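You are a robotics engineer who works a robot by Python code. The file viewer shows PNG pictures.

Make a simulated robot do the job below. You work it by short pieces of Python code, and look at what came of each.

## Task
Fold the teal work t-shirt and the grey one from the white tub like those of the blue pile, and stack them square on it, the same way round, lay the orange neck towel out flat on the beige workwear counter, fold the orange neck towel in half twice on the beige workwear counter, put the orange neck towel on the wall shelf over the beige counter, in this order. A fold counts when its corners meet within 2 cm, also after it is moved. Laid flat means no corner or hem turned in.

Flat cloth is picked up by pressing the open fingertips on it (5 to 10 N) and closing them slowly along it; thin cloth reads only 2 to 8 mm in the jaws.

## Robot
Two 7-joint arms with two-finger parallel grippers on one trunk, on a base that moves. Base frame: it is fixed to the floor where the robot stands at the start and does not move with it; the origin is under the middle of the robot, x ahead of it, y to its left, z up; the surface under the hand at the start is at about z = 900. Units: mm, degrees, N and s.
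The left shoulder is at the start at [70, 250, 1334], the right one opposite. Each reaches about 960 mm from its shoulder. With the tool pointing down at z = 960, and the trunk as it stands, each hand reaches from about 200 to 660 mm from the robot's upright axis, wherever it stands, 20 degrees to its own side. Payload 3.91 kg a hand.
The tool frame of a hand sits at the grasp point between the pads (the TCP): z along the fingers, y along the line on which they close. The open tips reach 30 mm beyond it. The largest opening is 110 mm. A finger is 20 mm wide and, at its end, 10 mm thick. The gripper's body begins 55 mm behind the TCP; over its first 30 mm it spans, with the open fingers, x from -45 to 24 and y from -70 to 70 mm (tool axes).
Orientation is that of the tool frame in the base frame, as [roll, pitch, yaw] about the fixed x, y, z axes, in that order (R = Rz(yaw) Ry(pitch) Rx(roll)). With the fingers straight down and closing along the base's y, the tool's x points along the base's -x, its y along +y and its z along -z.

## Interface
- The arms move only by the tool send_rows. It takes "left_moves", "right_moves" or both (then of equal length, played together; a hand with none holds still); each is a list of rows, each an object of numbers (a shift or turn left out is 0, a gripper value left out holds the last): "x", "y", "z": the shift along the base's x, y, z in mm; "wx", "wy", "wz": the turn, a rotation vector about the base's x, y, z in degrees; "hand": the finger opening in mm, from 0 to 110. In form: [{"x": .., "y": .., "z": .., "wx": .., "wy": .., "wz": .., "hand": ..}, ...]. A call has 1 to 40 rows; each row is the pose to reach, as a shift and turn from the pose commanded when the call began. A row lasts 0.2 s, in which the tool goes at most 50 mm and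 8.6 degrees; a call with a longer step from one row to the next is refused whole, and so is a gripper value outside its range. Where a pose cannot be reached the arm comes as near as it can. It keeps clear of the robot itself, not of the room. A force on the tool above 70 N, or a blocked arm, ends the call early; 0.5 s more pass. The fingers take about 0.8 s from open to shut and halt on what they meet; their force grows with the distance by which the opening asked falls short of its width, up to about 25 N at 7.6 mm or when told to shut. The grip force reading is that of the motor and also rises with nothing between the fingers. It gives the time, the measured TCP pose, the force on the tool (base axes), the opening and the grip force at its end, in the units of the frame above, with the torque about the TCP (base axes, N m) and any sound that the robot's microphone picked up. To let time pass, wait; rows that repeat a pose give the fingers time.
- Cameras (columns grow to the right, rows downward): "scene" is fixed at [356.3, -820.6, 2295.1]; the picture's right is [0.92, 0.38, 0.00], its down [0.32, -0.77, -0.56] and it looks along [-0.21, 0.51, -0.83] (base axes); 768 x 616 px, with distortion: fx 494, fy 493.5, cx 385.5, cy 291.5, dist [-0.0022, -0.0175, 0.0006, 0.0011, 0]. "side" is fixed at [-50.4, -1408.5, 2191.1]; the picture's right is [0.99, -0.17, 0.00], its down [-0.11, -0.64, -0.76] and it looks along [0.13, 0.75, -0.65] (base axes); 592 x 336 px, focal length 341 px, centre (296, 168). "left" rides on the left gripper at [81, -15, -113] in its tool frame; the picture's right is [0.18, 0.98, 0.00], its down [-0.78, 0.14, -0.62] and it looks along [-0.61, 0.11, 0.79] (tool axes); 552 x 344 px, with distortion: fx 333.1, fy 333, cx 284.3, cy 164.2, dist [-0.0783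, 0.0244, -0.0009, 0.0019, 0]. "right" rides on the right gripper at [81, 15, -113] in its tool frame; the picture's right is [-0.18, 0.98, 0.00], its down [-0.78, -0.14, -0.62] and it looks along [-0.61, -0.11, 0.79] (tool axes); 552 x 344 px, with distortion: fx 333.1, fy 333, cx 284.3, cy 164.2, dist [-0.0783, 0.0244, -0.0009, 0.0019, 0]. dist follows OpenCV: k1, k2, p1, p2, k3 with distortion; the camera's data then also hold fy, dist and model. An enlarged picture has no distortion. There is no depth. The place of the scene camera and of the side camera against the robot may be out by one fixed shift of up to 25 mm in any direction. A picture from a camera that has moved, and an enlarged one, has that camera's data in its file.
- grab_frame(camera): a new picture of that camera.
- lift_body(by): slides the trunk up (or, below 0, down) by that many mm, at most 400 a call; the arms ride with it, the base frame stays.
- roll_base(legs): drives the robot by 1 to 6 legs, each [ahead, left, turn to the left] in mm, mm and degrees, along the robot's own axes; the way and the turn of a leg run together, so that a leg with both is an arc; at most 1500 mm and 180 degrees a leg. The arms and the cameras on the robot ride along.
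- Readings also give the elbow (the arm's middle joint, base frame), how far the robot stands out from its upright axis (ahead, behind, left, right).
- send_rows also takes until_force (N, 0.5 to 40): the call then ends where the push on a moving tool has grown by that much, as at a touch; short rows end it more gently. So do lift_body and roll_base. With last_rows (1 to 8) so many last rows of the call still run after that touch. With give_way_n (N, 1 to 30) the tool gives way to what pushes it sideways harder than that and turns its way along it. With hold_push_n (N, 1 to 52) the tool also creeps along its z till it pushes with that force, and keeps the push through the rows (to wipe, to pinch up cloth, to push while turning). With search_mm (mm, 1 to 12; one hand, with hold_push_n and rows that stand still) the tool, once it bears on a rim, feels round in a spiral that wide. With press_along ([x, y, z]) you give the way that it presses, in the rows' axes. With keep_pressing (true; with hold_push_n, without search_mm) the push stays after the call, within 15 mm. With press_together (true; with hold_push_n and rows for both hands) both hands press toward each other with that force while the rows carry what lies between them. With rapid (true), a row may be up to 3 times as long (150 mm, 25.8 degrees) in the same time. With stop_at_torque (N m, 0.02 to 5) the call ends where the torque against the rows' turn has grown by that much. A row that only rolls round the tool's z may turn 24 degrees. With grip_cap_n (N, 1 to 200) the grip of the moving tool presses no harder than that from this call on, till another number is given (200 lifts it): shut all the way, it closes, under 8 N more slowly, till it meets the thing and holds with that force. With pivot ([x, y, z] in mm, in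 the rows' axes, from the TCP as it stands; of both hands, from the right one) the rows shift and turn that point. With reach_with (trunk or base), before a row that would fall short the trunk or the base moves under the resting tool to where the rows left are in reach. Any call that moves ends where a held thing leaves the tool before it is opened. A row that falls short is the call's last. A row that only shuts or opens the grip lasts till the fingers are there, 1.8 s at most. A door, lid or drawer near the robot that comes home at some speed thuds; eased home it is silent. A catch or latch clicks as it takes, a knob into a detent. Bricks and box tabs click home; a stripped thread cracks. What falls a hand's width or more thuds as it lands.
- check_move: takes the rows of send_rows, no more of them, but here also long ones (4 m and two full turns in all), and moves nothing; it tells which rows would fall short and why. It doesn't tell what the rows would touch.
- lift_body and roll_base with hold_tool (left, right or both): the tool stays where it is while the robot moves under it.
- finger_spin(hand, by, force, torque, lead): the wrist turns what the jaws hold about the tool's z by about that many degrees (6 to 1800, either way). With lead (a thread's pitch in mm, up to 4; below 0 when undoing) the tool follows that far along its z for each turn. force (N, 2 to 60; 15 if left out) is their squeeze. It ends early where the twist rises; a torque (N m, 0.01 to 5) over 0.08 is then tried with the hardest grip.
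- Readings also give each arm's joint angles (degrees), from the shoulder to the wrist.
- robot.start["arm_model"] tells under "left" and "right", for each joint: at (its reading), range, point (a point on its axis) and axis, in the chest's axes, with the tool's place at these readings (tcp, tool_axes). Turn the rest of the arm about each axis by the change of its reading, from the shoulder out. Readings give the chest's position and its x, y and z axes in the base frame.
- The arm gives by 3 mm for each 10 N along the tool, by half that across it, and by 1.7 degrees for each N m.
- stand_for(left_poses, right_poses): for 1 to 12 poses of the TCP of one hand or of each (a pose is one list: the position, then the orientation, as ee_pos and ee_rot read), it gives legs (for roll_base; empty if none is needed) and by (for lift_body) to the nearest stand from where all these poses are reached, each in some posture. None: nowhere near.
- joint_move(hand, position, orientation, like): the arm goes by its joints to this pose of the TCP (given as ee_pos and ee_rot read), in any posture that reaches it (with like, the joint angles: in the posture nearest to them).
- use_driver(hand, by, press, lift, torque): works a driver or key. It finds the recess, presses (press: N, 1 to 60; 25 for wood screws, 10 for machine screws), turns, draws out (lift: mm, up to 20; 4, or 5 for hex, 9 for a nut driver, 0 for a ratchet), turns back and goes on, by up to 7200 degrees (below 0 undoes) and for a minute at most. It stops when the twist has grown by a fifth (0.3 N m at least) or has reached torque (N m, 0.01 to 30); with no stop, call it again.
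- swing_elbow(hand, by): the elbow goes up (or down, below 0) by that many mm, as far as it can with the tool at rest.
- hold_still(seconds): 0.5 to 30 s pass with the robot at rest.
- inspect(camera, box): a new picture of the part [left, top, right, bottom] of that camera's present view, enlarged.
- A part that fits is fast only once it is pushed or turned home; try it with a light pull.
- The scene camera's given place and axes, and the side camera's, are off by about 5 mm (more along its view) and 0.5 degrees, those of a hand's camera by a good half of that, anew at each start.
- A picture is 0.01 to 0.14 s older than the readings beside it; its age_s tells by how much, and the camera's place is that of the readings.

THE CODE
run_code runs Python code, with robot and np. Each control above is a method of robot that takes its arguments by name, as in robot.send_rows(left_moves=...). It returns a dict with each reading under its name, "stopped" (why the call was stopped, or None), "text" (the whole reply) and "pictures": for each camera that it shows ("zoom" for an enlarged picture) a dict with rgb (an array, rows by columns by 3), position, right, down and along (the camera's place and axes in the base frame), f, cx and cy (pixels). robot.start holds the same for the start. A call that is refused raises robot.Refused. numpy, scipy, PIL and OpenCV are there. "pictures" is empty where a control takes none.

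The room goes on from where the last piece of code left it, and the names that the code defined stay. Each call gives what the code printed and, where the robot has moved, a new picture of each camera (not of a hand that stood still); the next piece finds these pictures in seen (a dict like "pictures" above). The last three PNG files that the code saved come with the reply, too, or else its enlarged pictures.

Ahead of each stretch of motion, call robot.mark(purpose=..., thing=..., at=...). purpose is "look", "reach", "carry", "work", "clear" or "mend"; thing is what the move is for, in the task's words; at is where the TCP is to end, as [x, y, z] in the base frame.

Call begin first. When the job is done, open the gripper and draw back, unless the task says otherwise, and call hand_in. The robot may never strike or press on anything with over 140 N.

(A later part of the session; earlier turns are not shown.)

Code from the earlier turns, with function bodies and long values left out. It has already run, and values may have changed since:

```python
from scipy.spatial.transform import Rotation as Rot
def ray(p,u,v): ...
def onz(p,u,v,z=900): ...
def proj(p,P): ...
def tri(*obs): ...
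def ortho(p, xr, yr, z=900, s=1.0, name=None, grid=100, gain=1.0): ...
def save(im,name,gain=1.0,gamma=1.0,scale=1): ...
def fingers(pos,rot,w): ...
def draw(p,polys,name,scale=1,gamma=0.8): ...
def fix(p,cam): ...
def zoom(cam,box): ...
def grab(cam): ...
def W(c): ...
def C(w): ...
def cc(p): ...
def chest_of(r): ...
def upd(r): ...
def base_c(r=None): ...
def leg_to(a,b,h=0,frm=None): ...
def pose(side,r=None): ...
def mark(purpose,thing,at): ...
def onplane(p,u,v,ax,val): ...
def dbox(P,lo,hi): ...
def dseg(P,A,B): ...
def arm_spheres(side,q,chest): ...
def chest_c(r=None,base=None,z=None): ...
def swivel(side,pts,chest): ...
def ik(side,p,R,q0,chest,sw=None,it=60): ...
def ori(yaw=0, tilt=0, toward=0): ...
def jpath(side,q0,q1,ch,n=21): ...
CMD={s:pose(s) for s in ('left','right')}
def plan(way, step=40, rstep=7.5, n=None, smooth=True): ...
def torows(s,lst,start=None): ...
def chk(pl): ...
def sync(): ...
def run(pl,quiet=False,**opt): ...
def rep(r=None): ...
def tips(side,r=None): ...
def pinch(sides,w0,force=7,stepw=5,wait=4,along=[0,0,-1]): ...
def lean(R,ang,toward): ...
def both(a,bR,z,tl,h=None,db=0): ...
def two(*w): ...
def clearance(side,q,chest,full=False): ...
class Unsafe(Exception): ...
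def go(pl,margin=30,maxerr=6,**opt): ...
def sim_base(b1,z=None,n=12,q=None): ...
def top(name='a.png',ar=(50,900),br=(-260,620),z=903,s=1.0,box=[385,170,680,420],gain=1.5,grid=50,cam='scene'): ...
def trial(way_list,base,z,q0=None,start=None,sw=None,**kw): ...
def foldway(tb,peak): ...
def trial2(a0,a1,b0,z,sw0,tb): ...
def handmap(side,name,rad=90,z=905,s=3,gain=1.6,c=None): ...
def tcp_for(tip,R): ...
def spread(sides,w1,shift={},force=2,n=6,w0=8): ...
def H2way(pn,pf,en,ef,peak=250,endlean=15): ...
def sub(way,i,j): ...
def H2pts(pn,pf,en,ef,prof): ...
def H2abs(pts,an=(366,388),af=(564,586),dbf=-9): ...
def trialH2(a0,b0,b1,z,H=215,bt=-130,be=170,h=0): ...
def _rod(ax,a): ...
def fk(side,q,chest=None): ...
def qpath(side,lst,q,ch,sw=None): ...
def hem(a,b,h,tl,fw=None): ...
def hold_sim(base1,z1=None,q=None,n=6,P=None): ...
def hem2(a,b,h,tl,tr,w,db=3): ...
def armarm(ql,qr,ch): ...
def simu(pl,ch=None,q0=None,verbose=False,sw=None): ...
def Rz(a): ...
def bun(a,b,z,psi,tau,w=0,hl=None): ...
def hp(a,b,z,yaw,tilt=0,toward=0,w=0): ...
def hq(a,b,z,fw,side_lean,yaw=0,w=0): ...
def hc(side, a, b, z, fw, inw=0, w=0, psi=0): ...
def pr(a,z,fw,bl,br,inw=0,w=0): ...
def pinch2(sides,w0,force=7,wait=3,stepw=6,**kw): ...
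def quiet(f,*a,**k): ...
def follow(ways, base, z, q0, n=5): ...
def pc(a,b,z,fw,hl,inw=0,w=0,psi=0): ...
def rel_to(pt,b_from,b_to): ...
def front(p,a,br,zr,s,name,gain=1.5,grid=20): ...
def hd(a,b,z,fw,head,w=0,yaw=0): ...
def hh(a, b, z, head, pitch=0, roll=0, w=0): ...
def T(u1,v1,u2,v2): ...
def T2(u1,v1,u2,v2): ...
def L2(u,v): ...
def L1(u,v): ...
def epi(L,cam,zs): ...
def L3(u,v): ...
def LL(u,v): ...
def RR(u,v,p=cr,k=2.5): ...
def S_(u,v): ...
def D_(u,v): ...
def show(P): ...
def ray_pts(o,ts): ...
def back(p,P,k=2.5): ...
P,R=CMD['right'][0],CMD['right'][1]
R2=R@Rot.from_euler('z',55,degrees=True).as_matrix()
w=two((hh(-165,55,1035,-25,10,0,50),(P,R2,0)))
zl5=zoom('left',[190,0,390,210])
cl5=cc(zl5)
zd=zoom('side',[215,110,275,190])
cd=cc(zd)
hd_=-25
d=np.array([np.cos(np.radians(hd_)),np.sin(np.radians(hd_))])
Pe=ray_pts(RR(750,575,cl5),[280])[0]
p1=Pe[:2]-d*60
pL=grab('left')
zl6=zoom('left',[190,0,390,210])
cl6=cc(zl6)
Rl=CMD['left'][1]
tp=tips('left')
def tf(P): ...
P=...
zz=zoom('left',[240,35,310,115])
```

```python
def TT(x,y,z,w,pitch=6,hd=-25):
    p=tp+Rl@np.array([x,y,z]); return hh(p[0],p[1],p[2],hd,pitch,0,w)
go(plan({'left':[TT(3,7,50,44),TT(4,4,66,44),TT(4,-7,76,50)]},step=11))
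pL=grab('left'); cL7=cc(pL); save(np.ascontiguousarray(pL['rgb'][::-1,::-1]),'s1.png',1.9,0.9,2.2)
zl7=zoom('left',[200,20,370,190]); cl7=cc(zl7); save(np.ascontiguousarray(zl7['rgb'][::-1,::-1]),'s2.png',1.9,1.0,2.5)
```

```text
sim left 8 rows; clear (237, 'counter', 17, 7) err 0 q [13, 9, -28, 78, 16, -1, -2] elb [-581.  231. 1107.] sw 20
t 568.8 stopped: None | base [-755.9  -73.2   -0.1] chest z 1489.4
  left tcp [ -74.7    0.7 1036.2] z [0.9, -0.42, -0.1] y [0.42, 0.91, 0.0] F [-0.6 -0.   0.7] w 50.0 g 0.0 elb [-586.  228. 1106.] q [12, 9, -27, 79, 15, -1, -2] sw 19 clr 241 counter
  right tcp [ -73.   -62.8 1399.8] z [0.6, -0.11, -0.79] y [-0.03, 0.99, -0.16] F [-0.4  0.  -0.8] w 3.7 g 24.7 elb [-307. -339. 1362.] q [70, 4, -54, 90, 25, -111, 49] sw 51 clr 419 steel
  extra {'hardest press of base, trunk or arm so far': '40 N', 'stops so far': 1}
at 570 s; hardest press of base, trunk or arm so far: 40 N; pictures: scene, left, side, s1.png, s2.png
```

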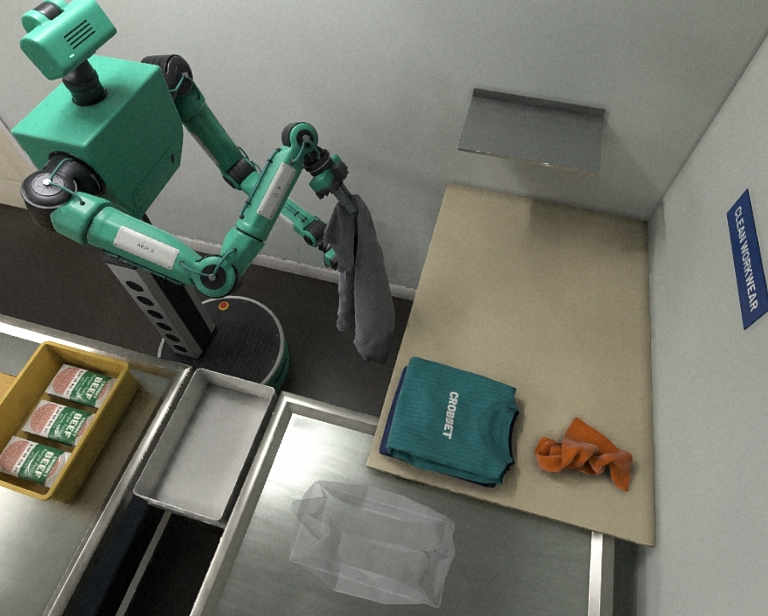

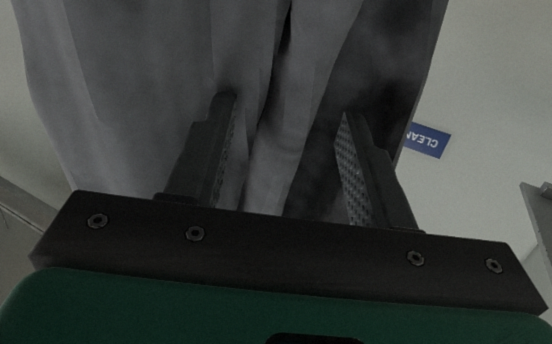

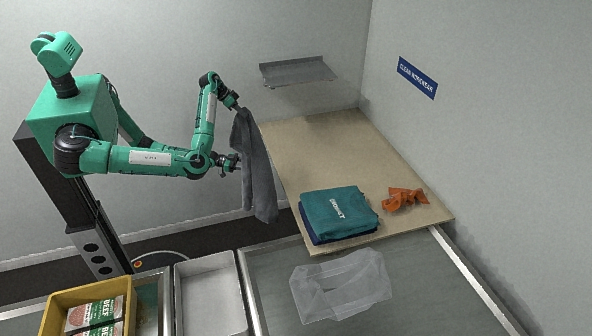

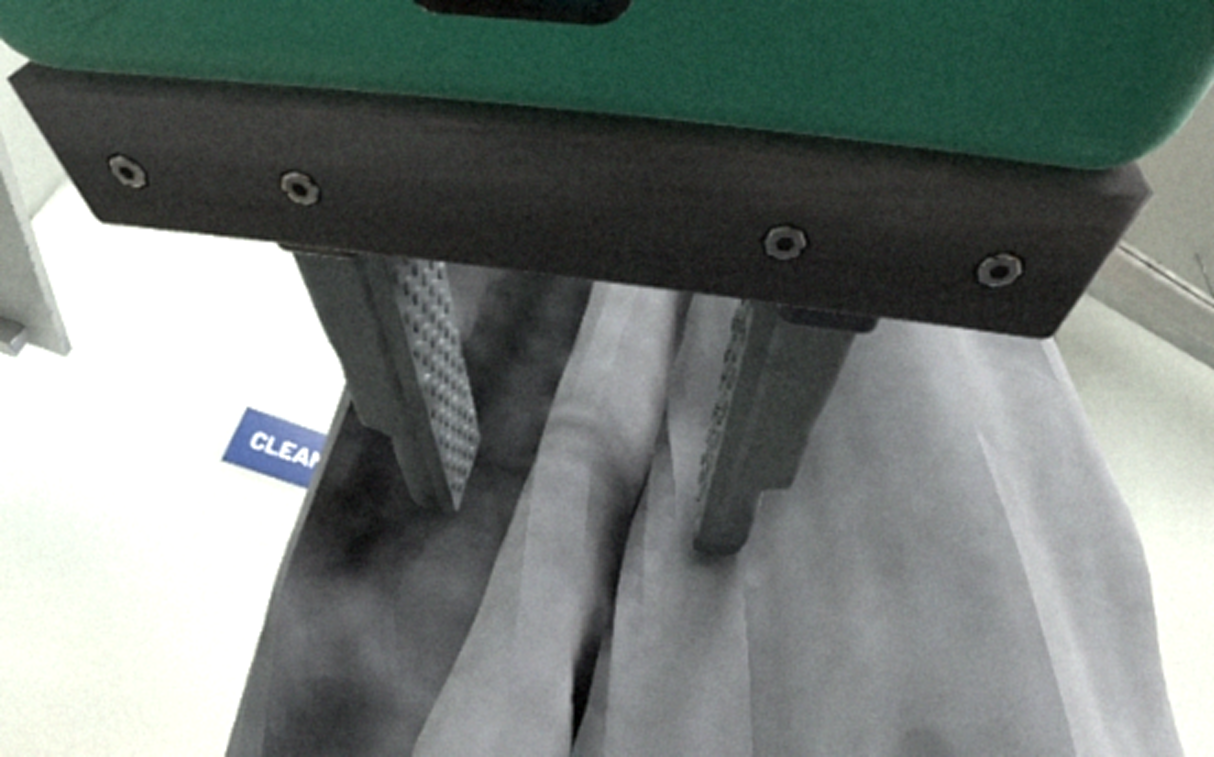

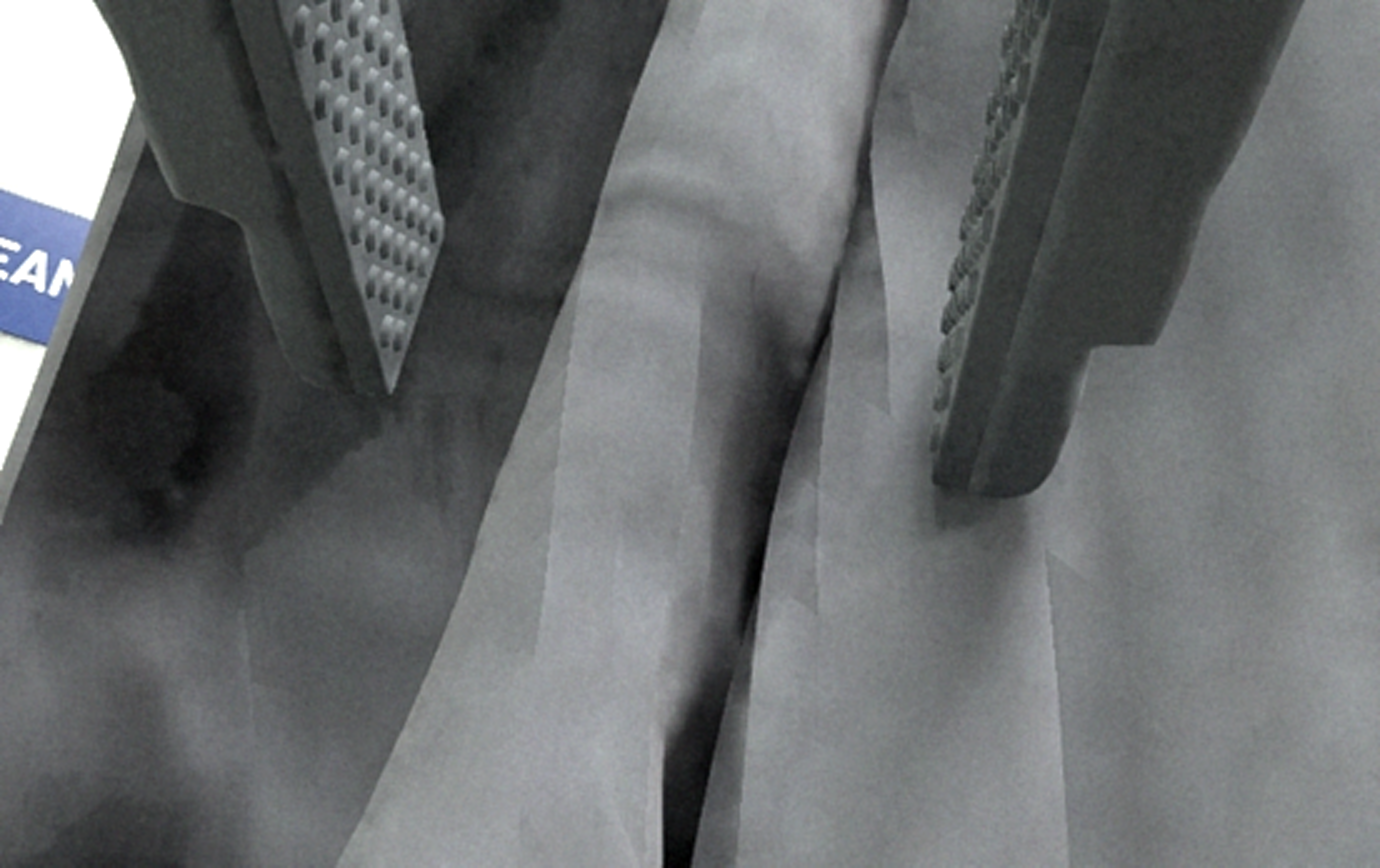

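```python
go(plan({'left':[TT(4,0,56,42),TT(4,11,48,36)]},step=11),quiet=True)
go(plan({'left':[TT(4,13,62,36),TT(4,9,72,36),TT(4,3,82,38)]},step=8))
pL=grab('left'); cL7=cc(pL); save(np.ascontiguousarray(pL['rgb'][::-1,::-1]),'s1.png',1.9,0.9,2.2)
zl7=zoom('left',[200,20,370,190]); cl7=cc(zl7); save(np.ascontiguousarray(zl7['rgb'][::-1,::-1]),'s2.png',1.9,1.0,2.5)
```

```text
sim left 4 rows; clear (244, 'counter', 17, 0) err 0 q [10, 13, -28, 83, 17, -1, -1] elb [-599.  259. 1107.] sw 24
 sim left 5 rows; clear (228, 'counter', 17, 4) err 0 q [14, 10, -29, 76, 17, 0, -1] elb [-571.  237. 1110.] sw 22
t 573.5 stopped: None | base [-755.9  -73.2   -0.1] chest z 1489.6
  left tcp [ -65.2    6.8 1035.1] z [0.9, -0.42, -0.1] y [0.42, 0.91, -0.0] F [-0.8 -0.2  1.1] w 35.9 g 0.0 elb [-577.  234. 1109.] q [14, 10, -28, 77, 16, 0, -1] sw 21 clr 232 counter
  right tcp [ -73.1  -62.5 1399.8] z [0.6, -0.11, -0.79] y [-0.03, 0.99, -0.16] F [-0.4 -0.  -0.8] w 3.7 g 24.8 elb [-307. -339. 1362.] q [70, 4, -54, 90, 25, -111, 49] sw 51 clr 419 steel
  extra {'hardest press of base, trunk or arm so far': '40 N', 'stops so far': 1}
at 576 s; hardest press of base, trunk or arm so far: 40 N; pictures: scene, left, side, s1.png, s2.png
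```

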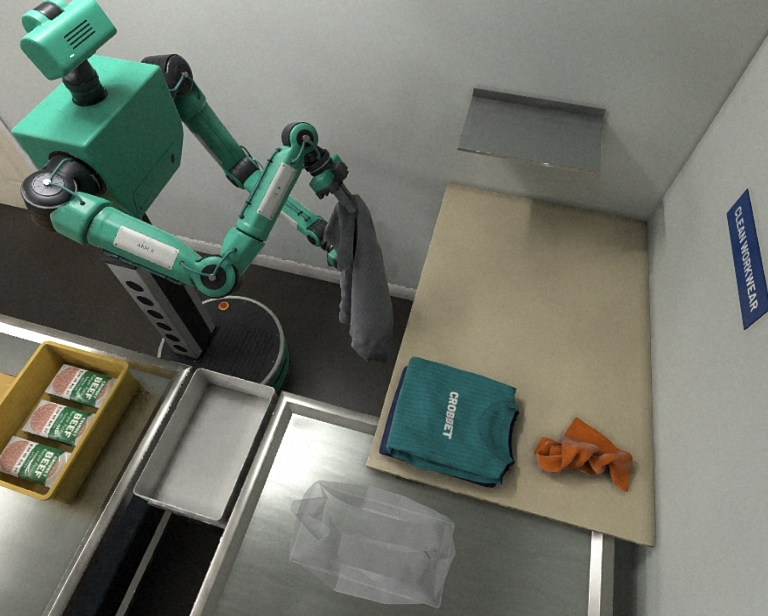

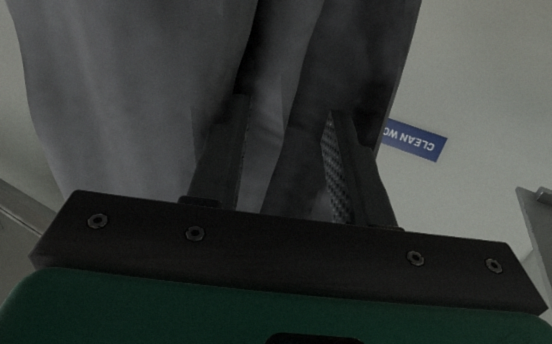

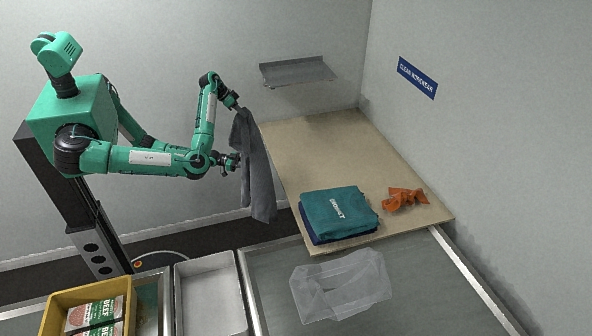

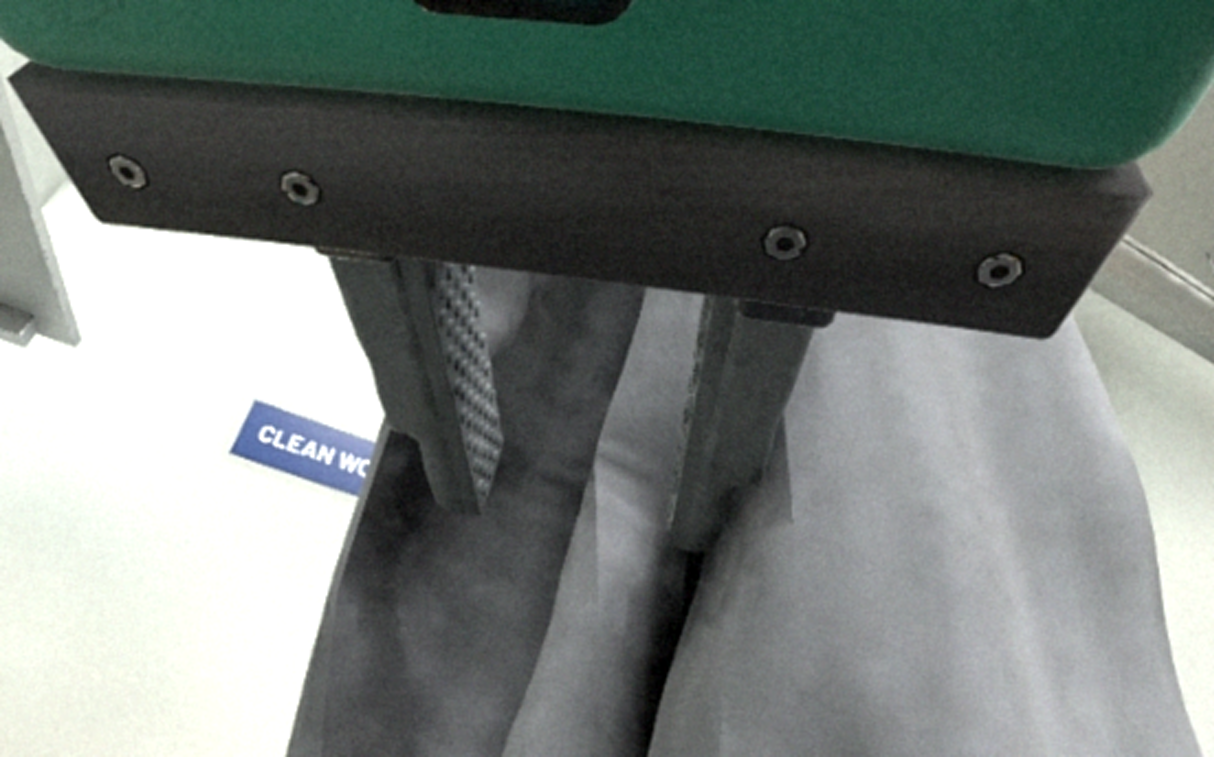

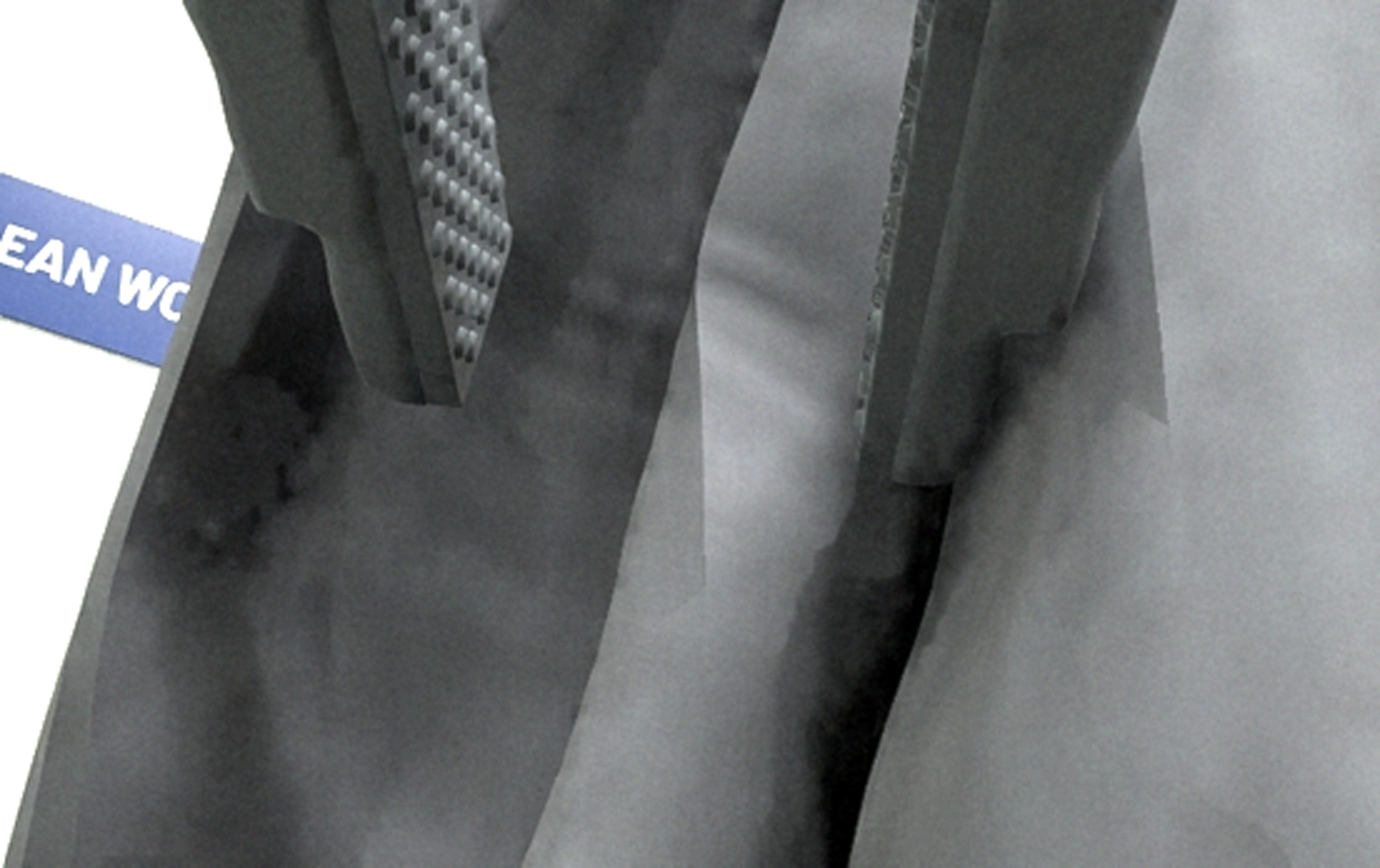

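```python
go(plan({'left':[TT(4,-2,78,46),TT(4,-7,77,56)]},n=4),quiet=True)
pL=grab('left'); cL7=cc(pL); save(np.ascontiguousarray(pL['rgb'][::-1,::-1]),'s1.png',1.9,0.9,2.2)
zl7=zoom('left',[200,20,370,190]); cl7=cc(zl7); save(np.ascontiguousarray(zl7['rgb'][::-1,::-1]),'s2.png',2.2,0.9,2.5)
```

```text
sim left 4 rows; clear (231, 'counter', 17, 0) err 0 q [13, 9, -28, 78, 16, -1, -2] elb [-580.  231. 1107.] sw 20
at 583 s; hardest press of base, trunk or arm so far: 40 N; pictures: scene, left, side, s1.png, s2.png
```

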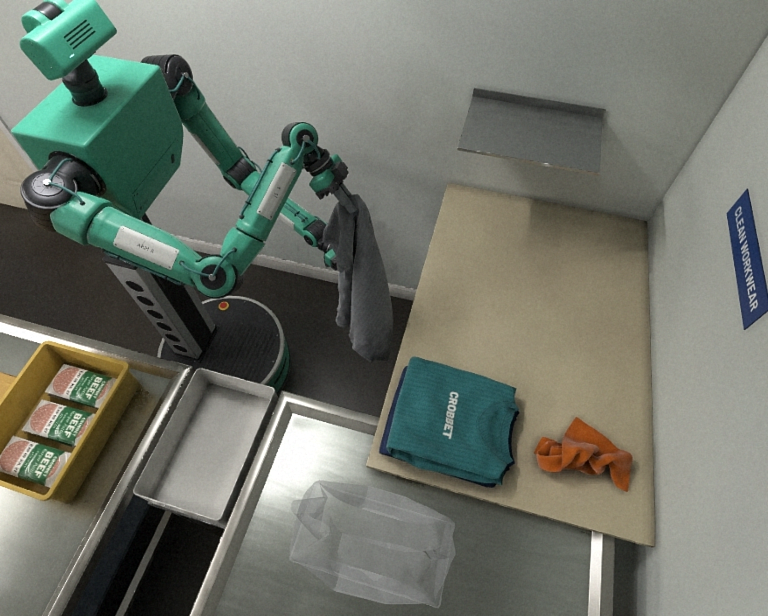

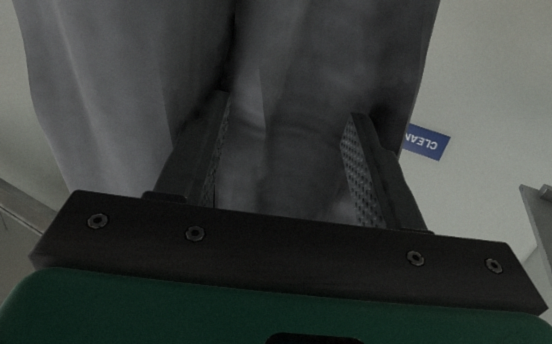

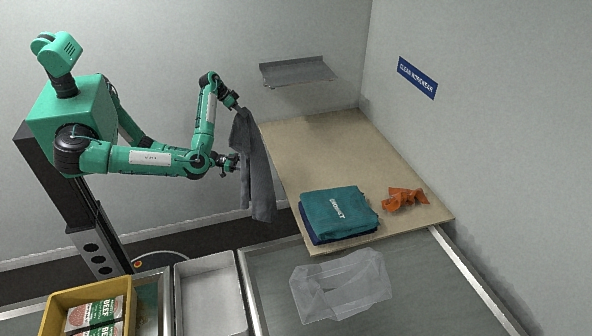

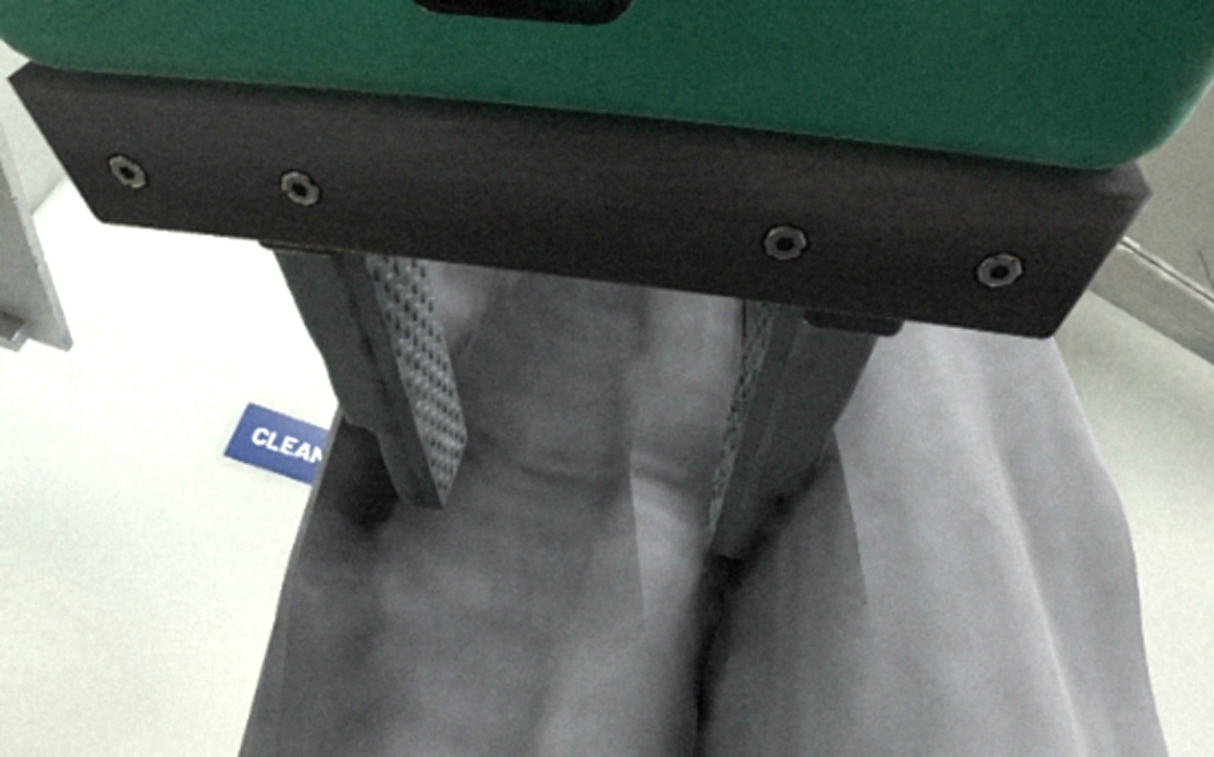

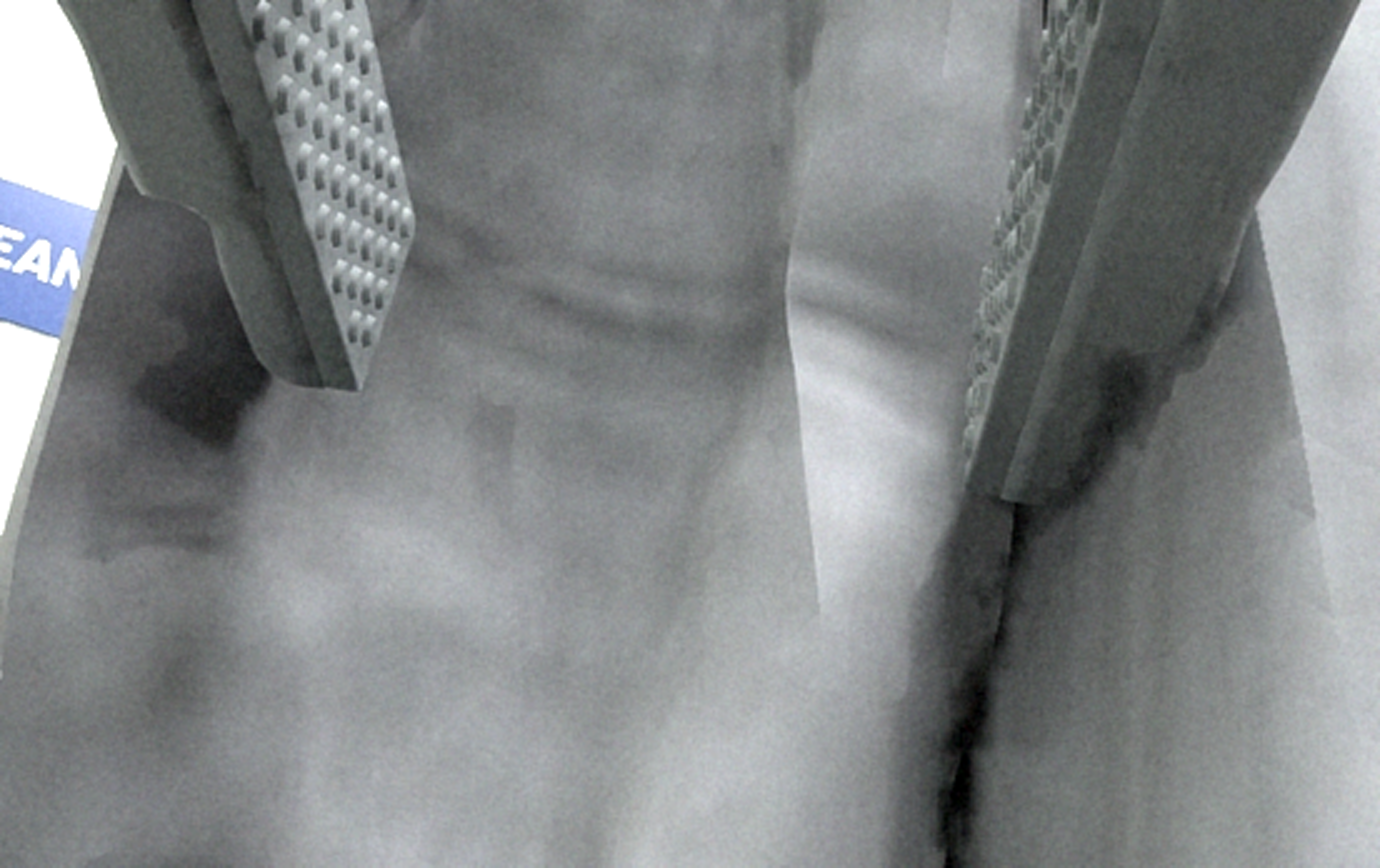

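```python
go(plan({'left':[TT(4,-9,68,56),TT(4,-12,60,62)]},n=3),quiet=True)
pL=grab('left'); cL7=cc(pL); save(np.ascontiguousarray(pL['rgb'][::-1,::-1]),'s1.png',1.9,0.9,2.2)
zl7=zoom('left',[190,10,380,190]); cl7=cc(zl7); save(np.ascontiguousarray(zl7['rgb'][::-1,::-1]),'s2.png',2.0,0.9,2.5)
```

```text
sim left 3 rows; clear (241, 'counter', 17, 0) err 0 q [10, 10, -27, 81, 15, -2, -2] elb [-598.  234. 1103.] sw 19
at 585 s; hardest press of base, trunk or arm so far: 40 N; pictures: scene, left, side, s1.png, s2.png
```

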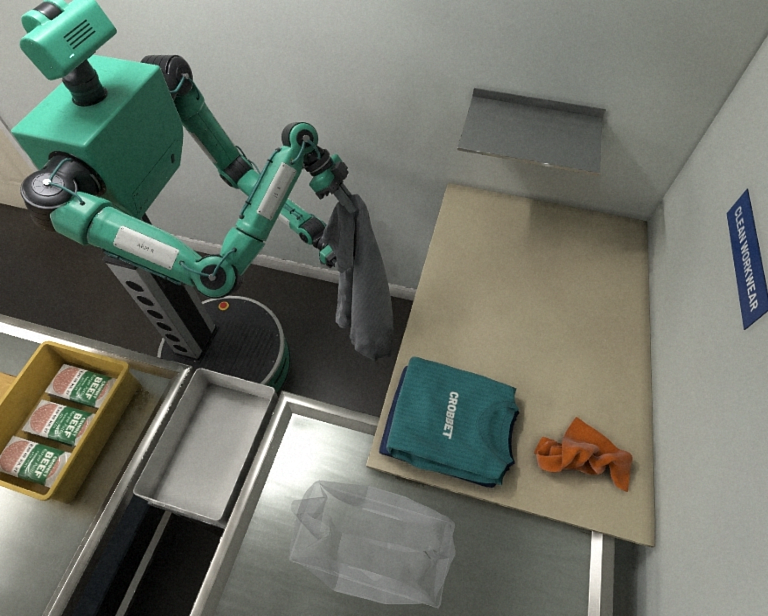

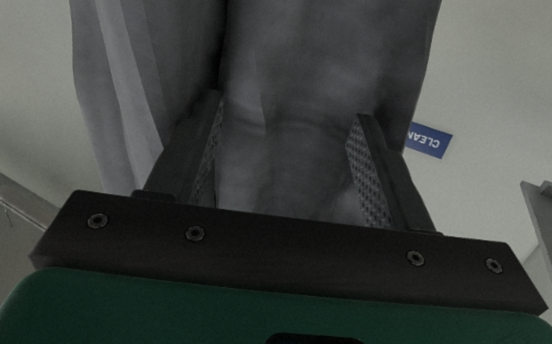

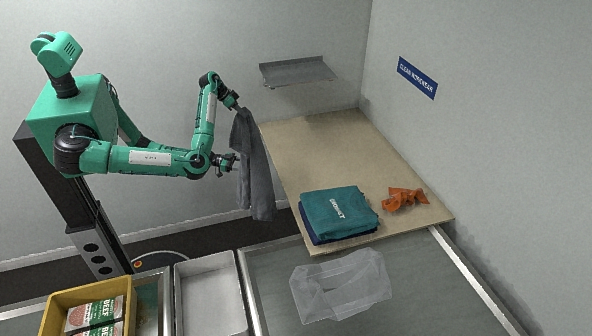

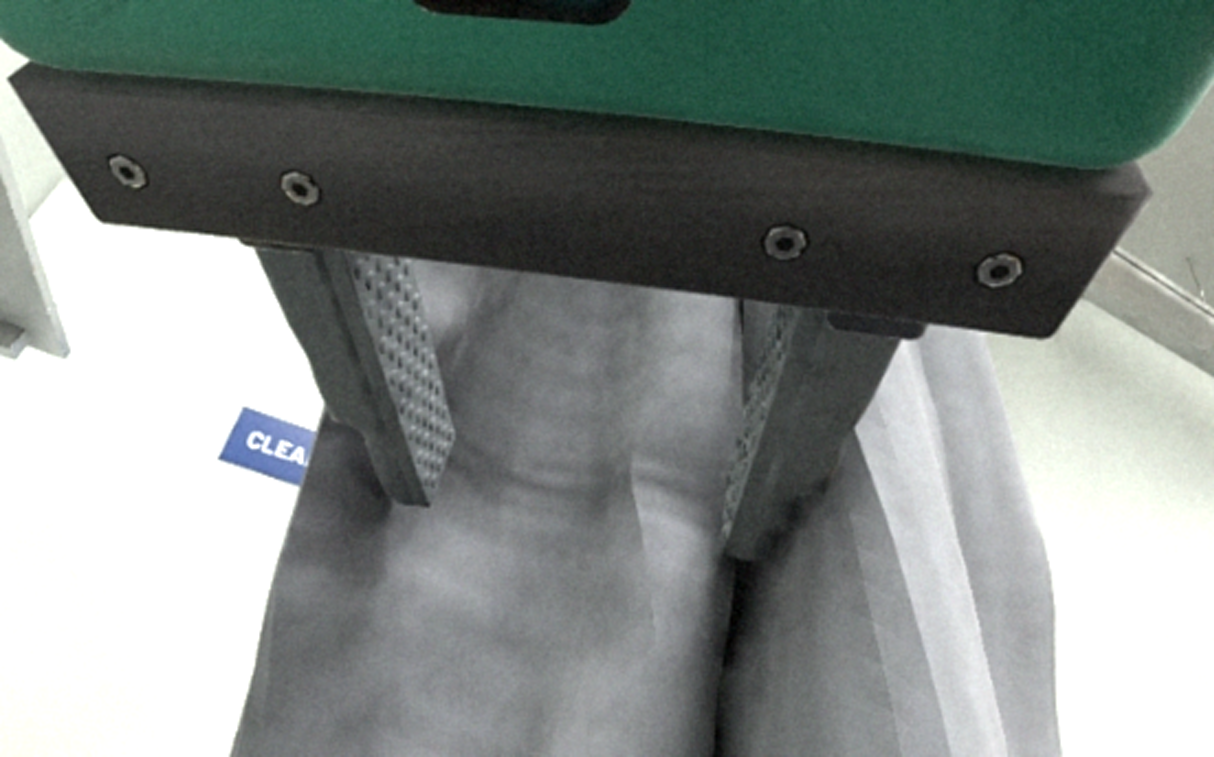

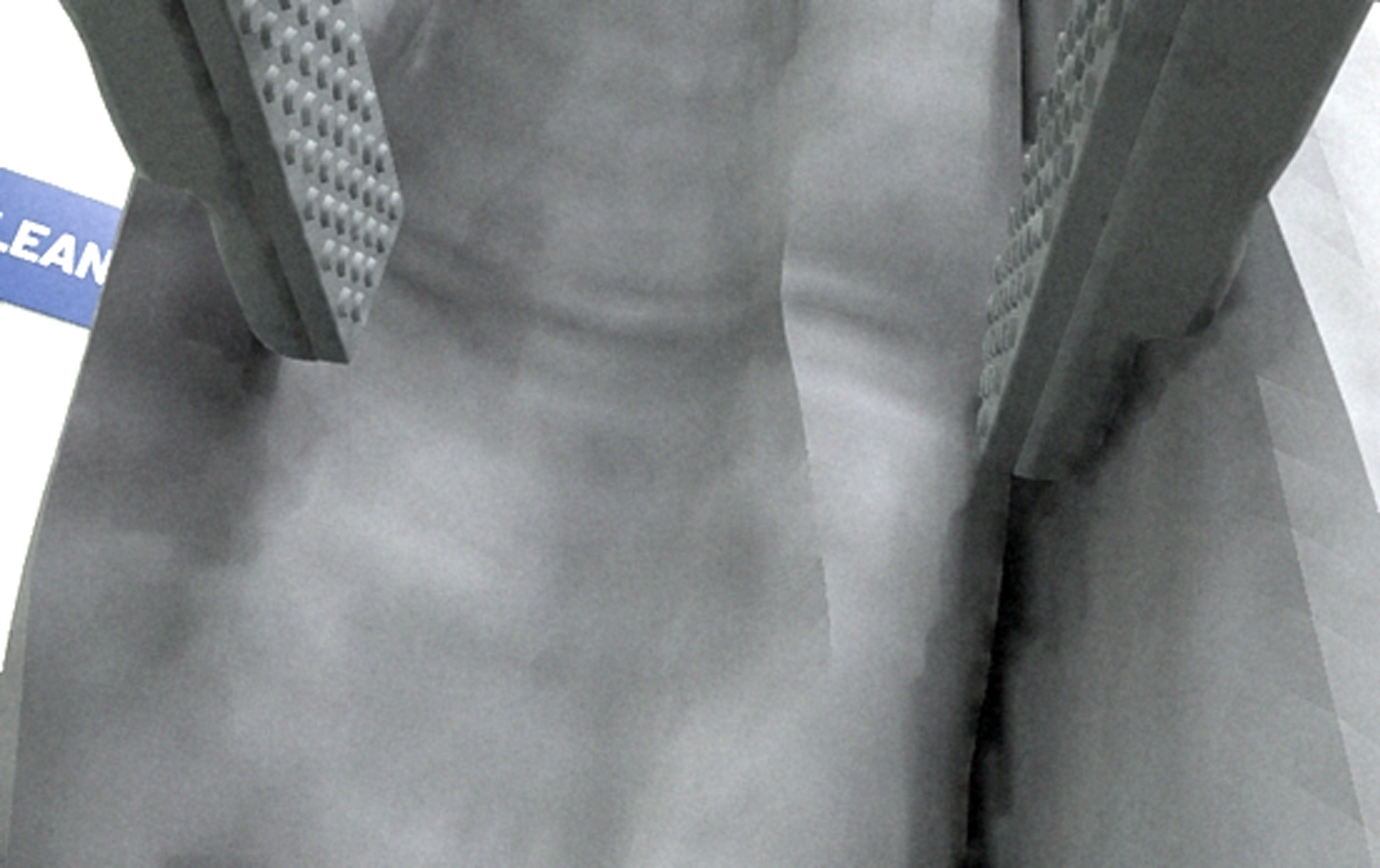

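```python
go(plan({'left':[TT(20,-15,63,62),TT(36,-14,72,62)]},n=3),quiet=True)
pL=grab('left'); cL7=cc(pL); save(np.ascontiguousarray(pL['rgb'][::-1,::-1]),'s1.png',1.9,0.9,2.2)
zl7=zoom('left',[190,10,380,210]); cl7=cc(zl7); save(np.ascontiguousarray(zl7['rgb'][::-1,::-1]),'s2.png',2.0,0.9,2.5)
```

```text
sim left 3 rows; clear (229, 'counter', 17, 2) err 0 q [12, 9, -29, 74, 15, 4, -2] elb [-585.  227. 1105.] sw 20
at 589 s; hardest press of base, trunk or arm so far: 40 N; pictures: scene, left, side, s1.png, s2.png
```

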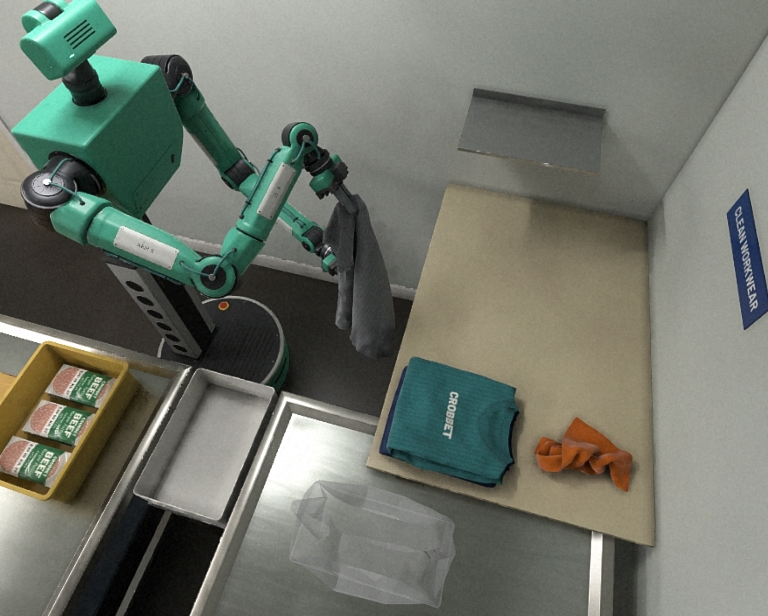

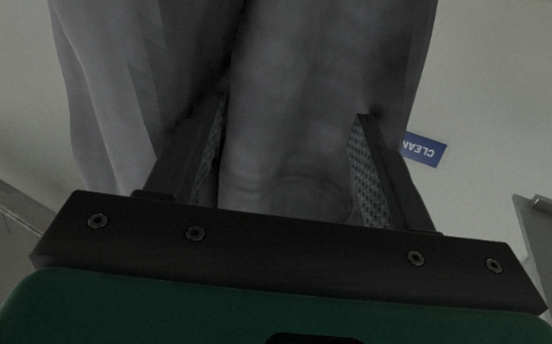

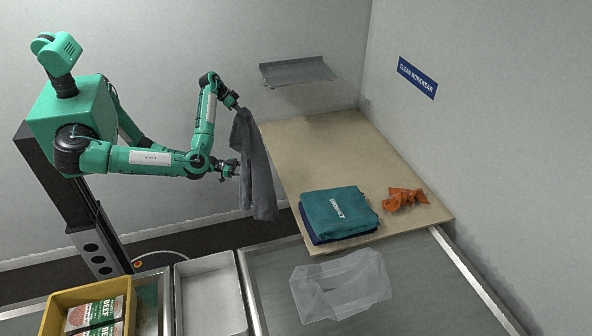

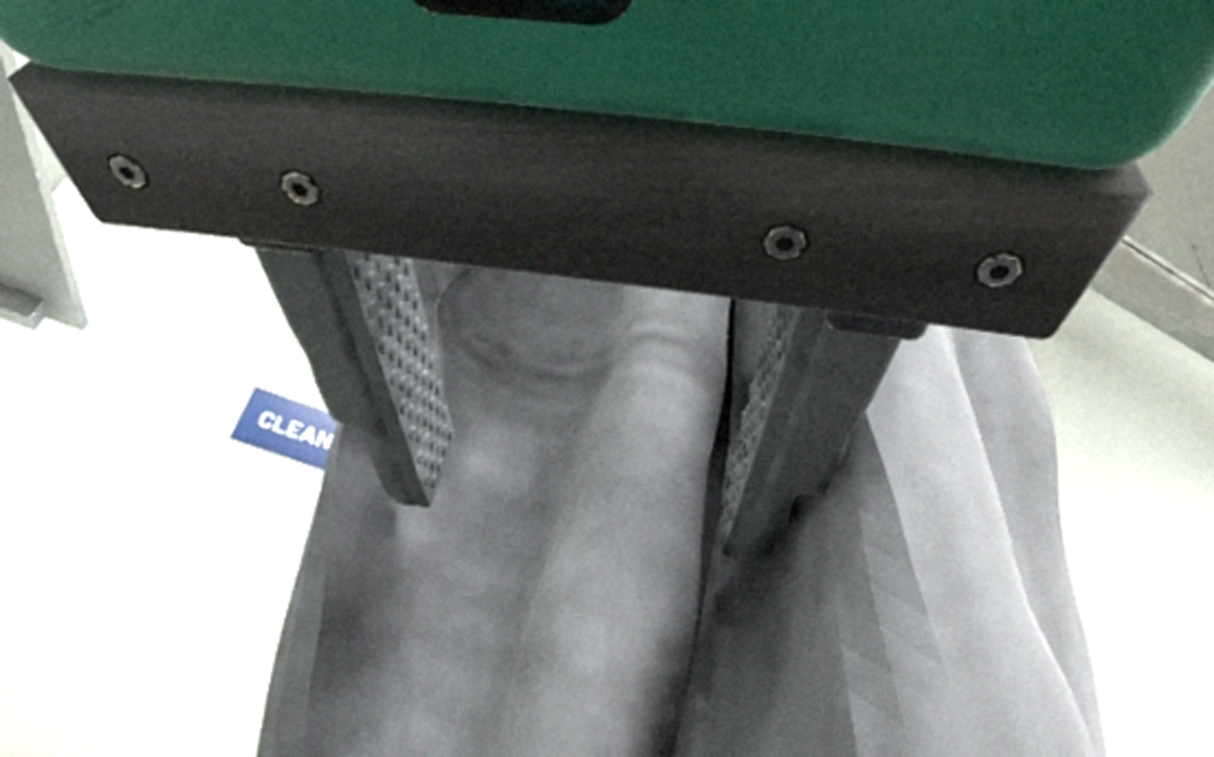

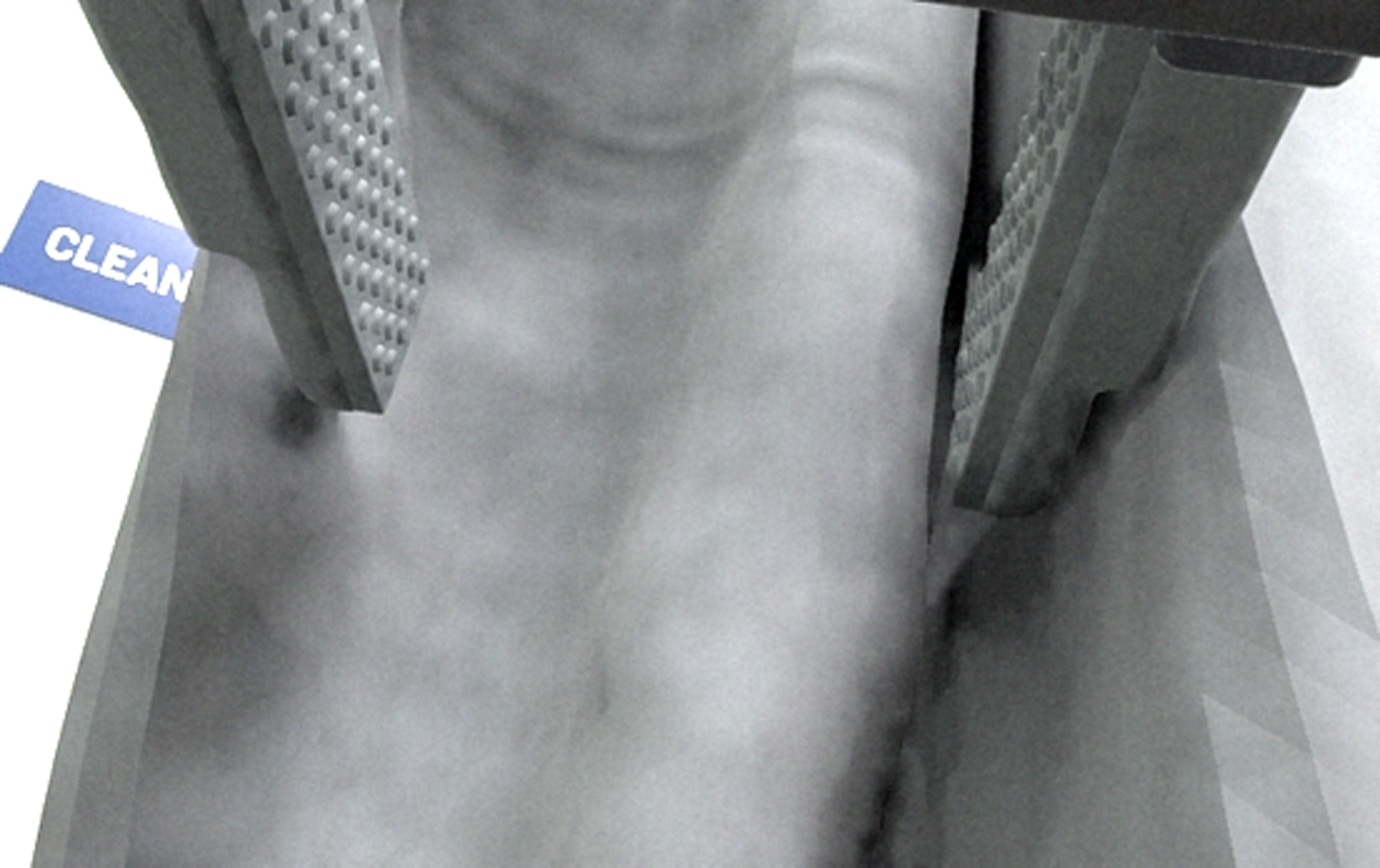

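```python
P,R=CMD['right'][0],CMD['right'][1]
Rr=lambda a:(P,R@Rot.from_euler('z',a,degrees=True).as_matrix(),0)
w=two((TT(22,-17,74,56,6,-20),Rr(18)),(TT(6,-16,80,48,6,-15),Rr(30)))
go(plan(w,step=8,rstep=4))
pL=grab('left'); cL7=cc(pL); save(np.ascontiguousarray(pL['rgb'][::-1,::-1]),'s1.png',1.9,0.9,2.2)
zl7=zoom('left',[190,10,380,210]); cl7=cc(zl7); save(np.ascontiguousarray(zl7['rgb'][::-1,::-1]),'s2.png',2.0,0.9,2.5)
```

```text
sim left 8 rows; clear (230, 'counter', 17, 0) err 0 q [7, -6, -14, 78, 7, -2, -11] elb [-615.  129. 1098.] sw -6
 sim right 8 rows; clear (396, 'steel', 7, 7) err 0 q [65, 0, -47, 89, 17, -113, 72] elb [-316. -313. 1334.] sw 42
t 590.9 stopped: None | base [-755.9  -73.2   -0.1] chest z 1489.1
  left tcp [ -77.8  -14.  1033.2] z [0.96, -0.26, -0.1] y [0.26, 0.97, 0.0] F [-1.  -0.5  1.1] w 47.7 g 0.0 elb [-621.  130. 1097.] q [7, -6, -14, 79, 7, -2, -11] sw -6 clr 250 counter
  right tcp [ -73.2  -62.3 1399.3] z [0.6, -0.11, -0.79] y [0.38, 0.91, 0.16] F [-0.7 -0.4 -0.5] w 3.7 g 25.0 elb [-317. -315. 1335.] q [65, 0, -48, 90, 17, -113, 73] sw 43 clr 396 steel
  extra {'hardest press of base, trunk or arm so far': '40 N', 'stops so far': 1}
at 593 s; hardest press of base, trunk or arm so far: 40 N; pictures: scene, right, left, side, s1.png, s2.png
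```

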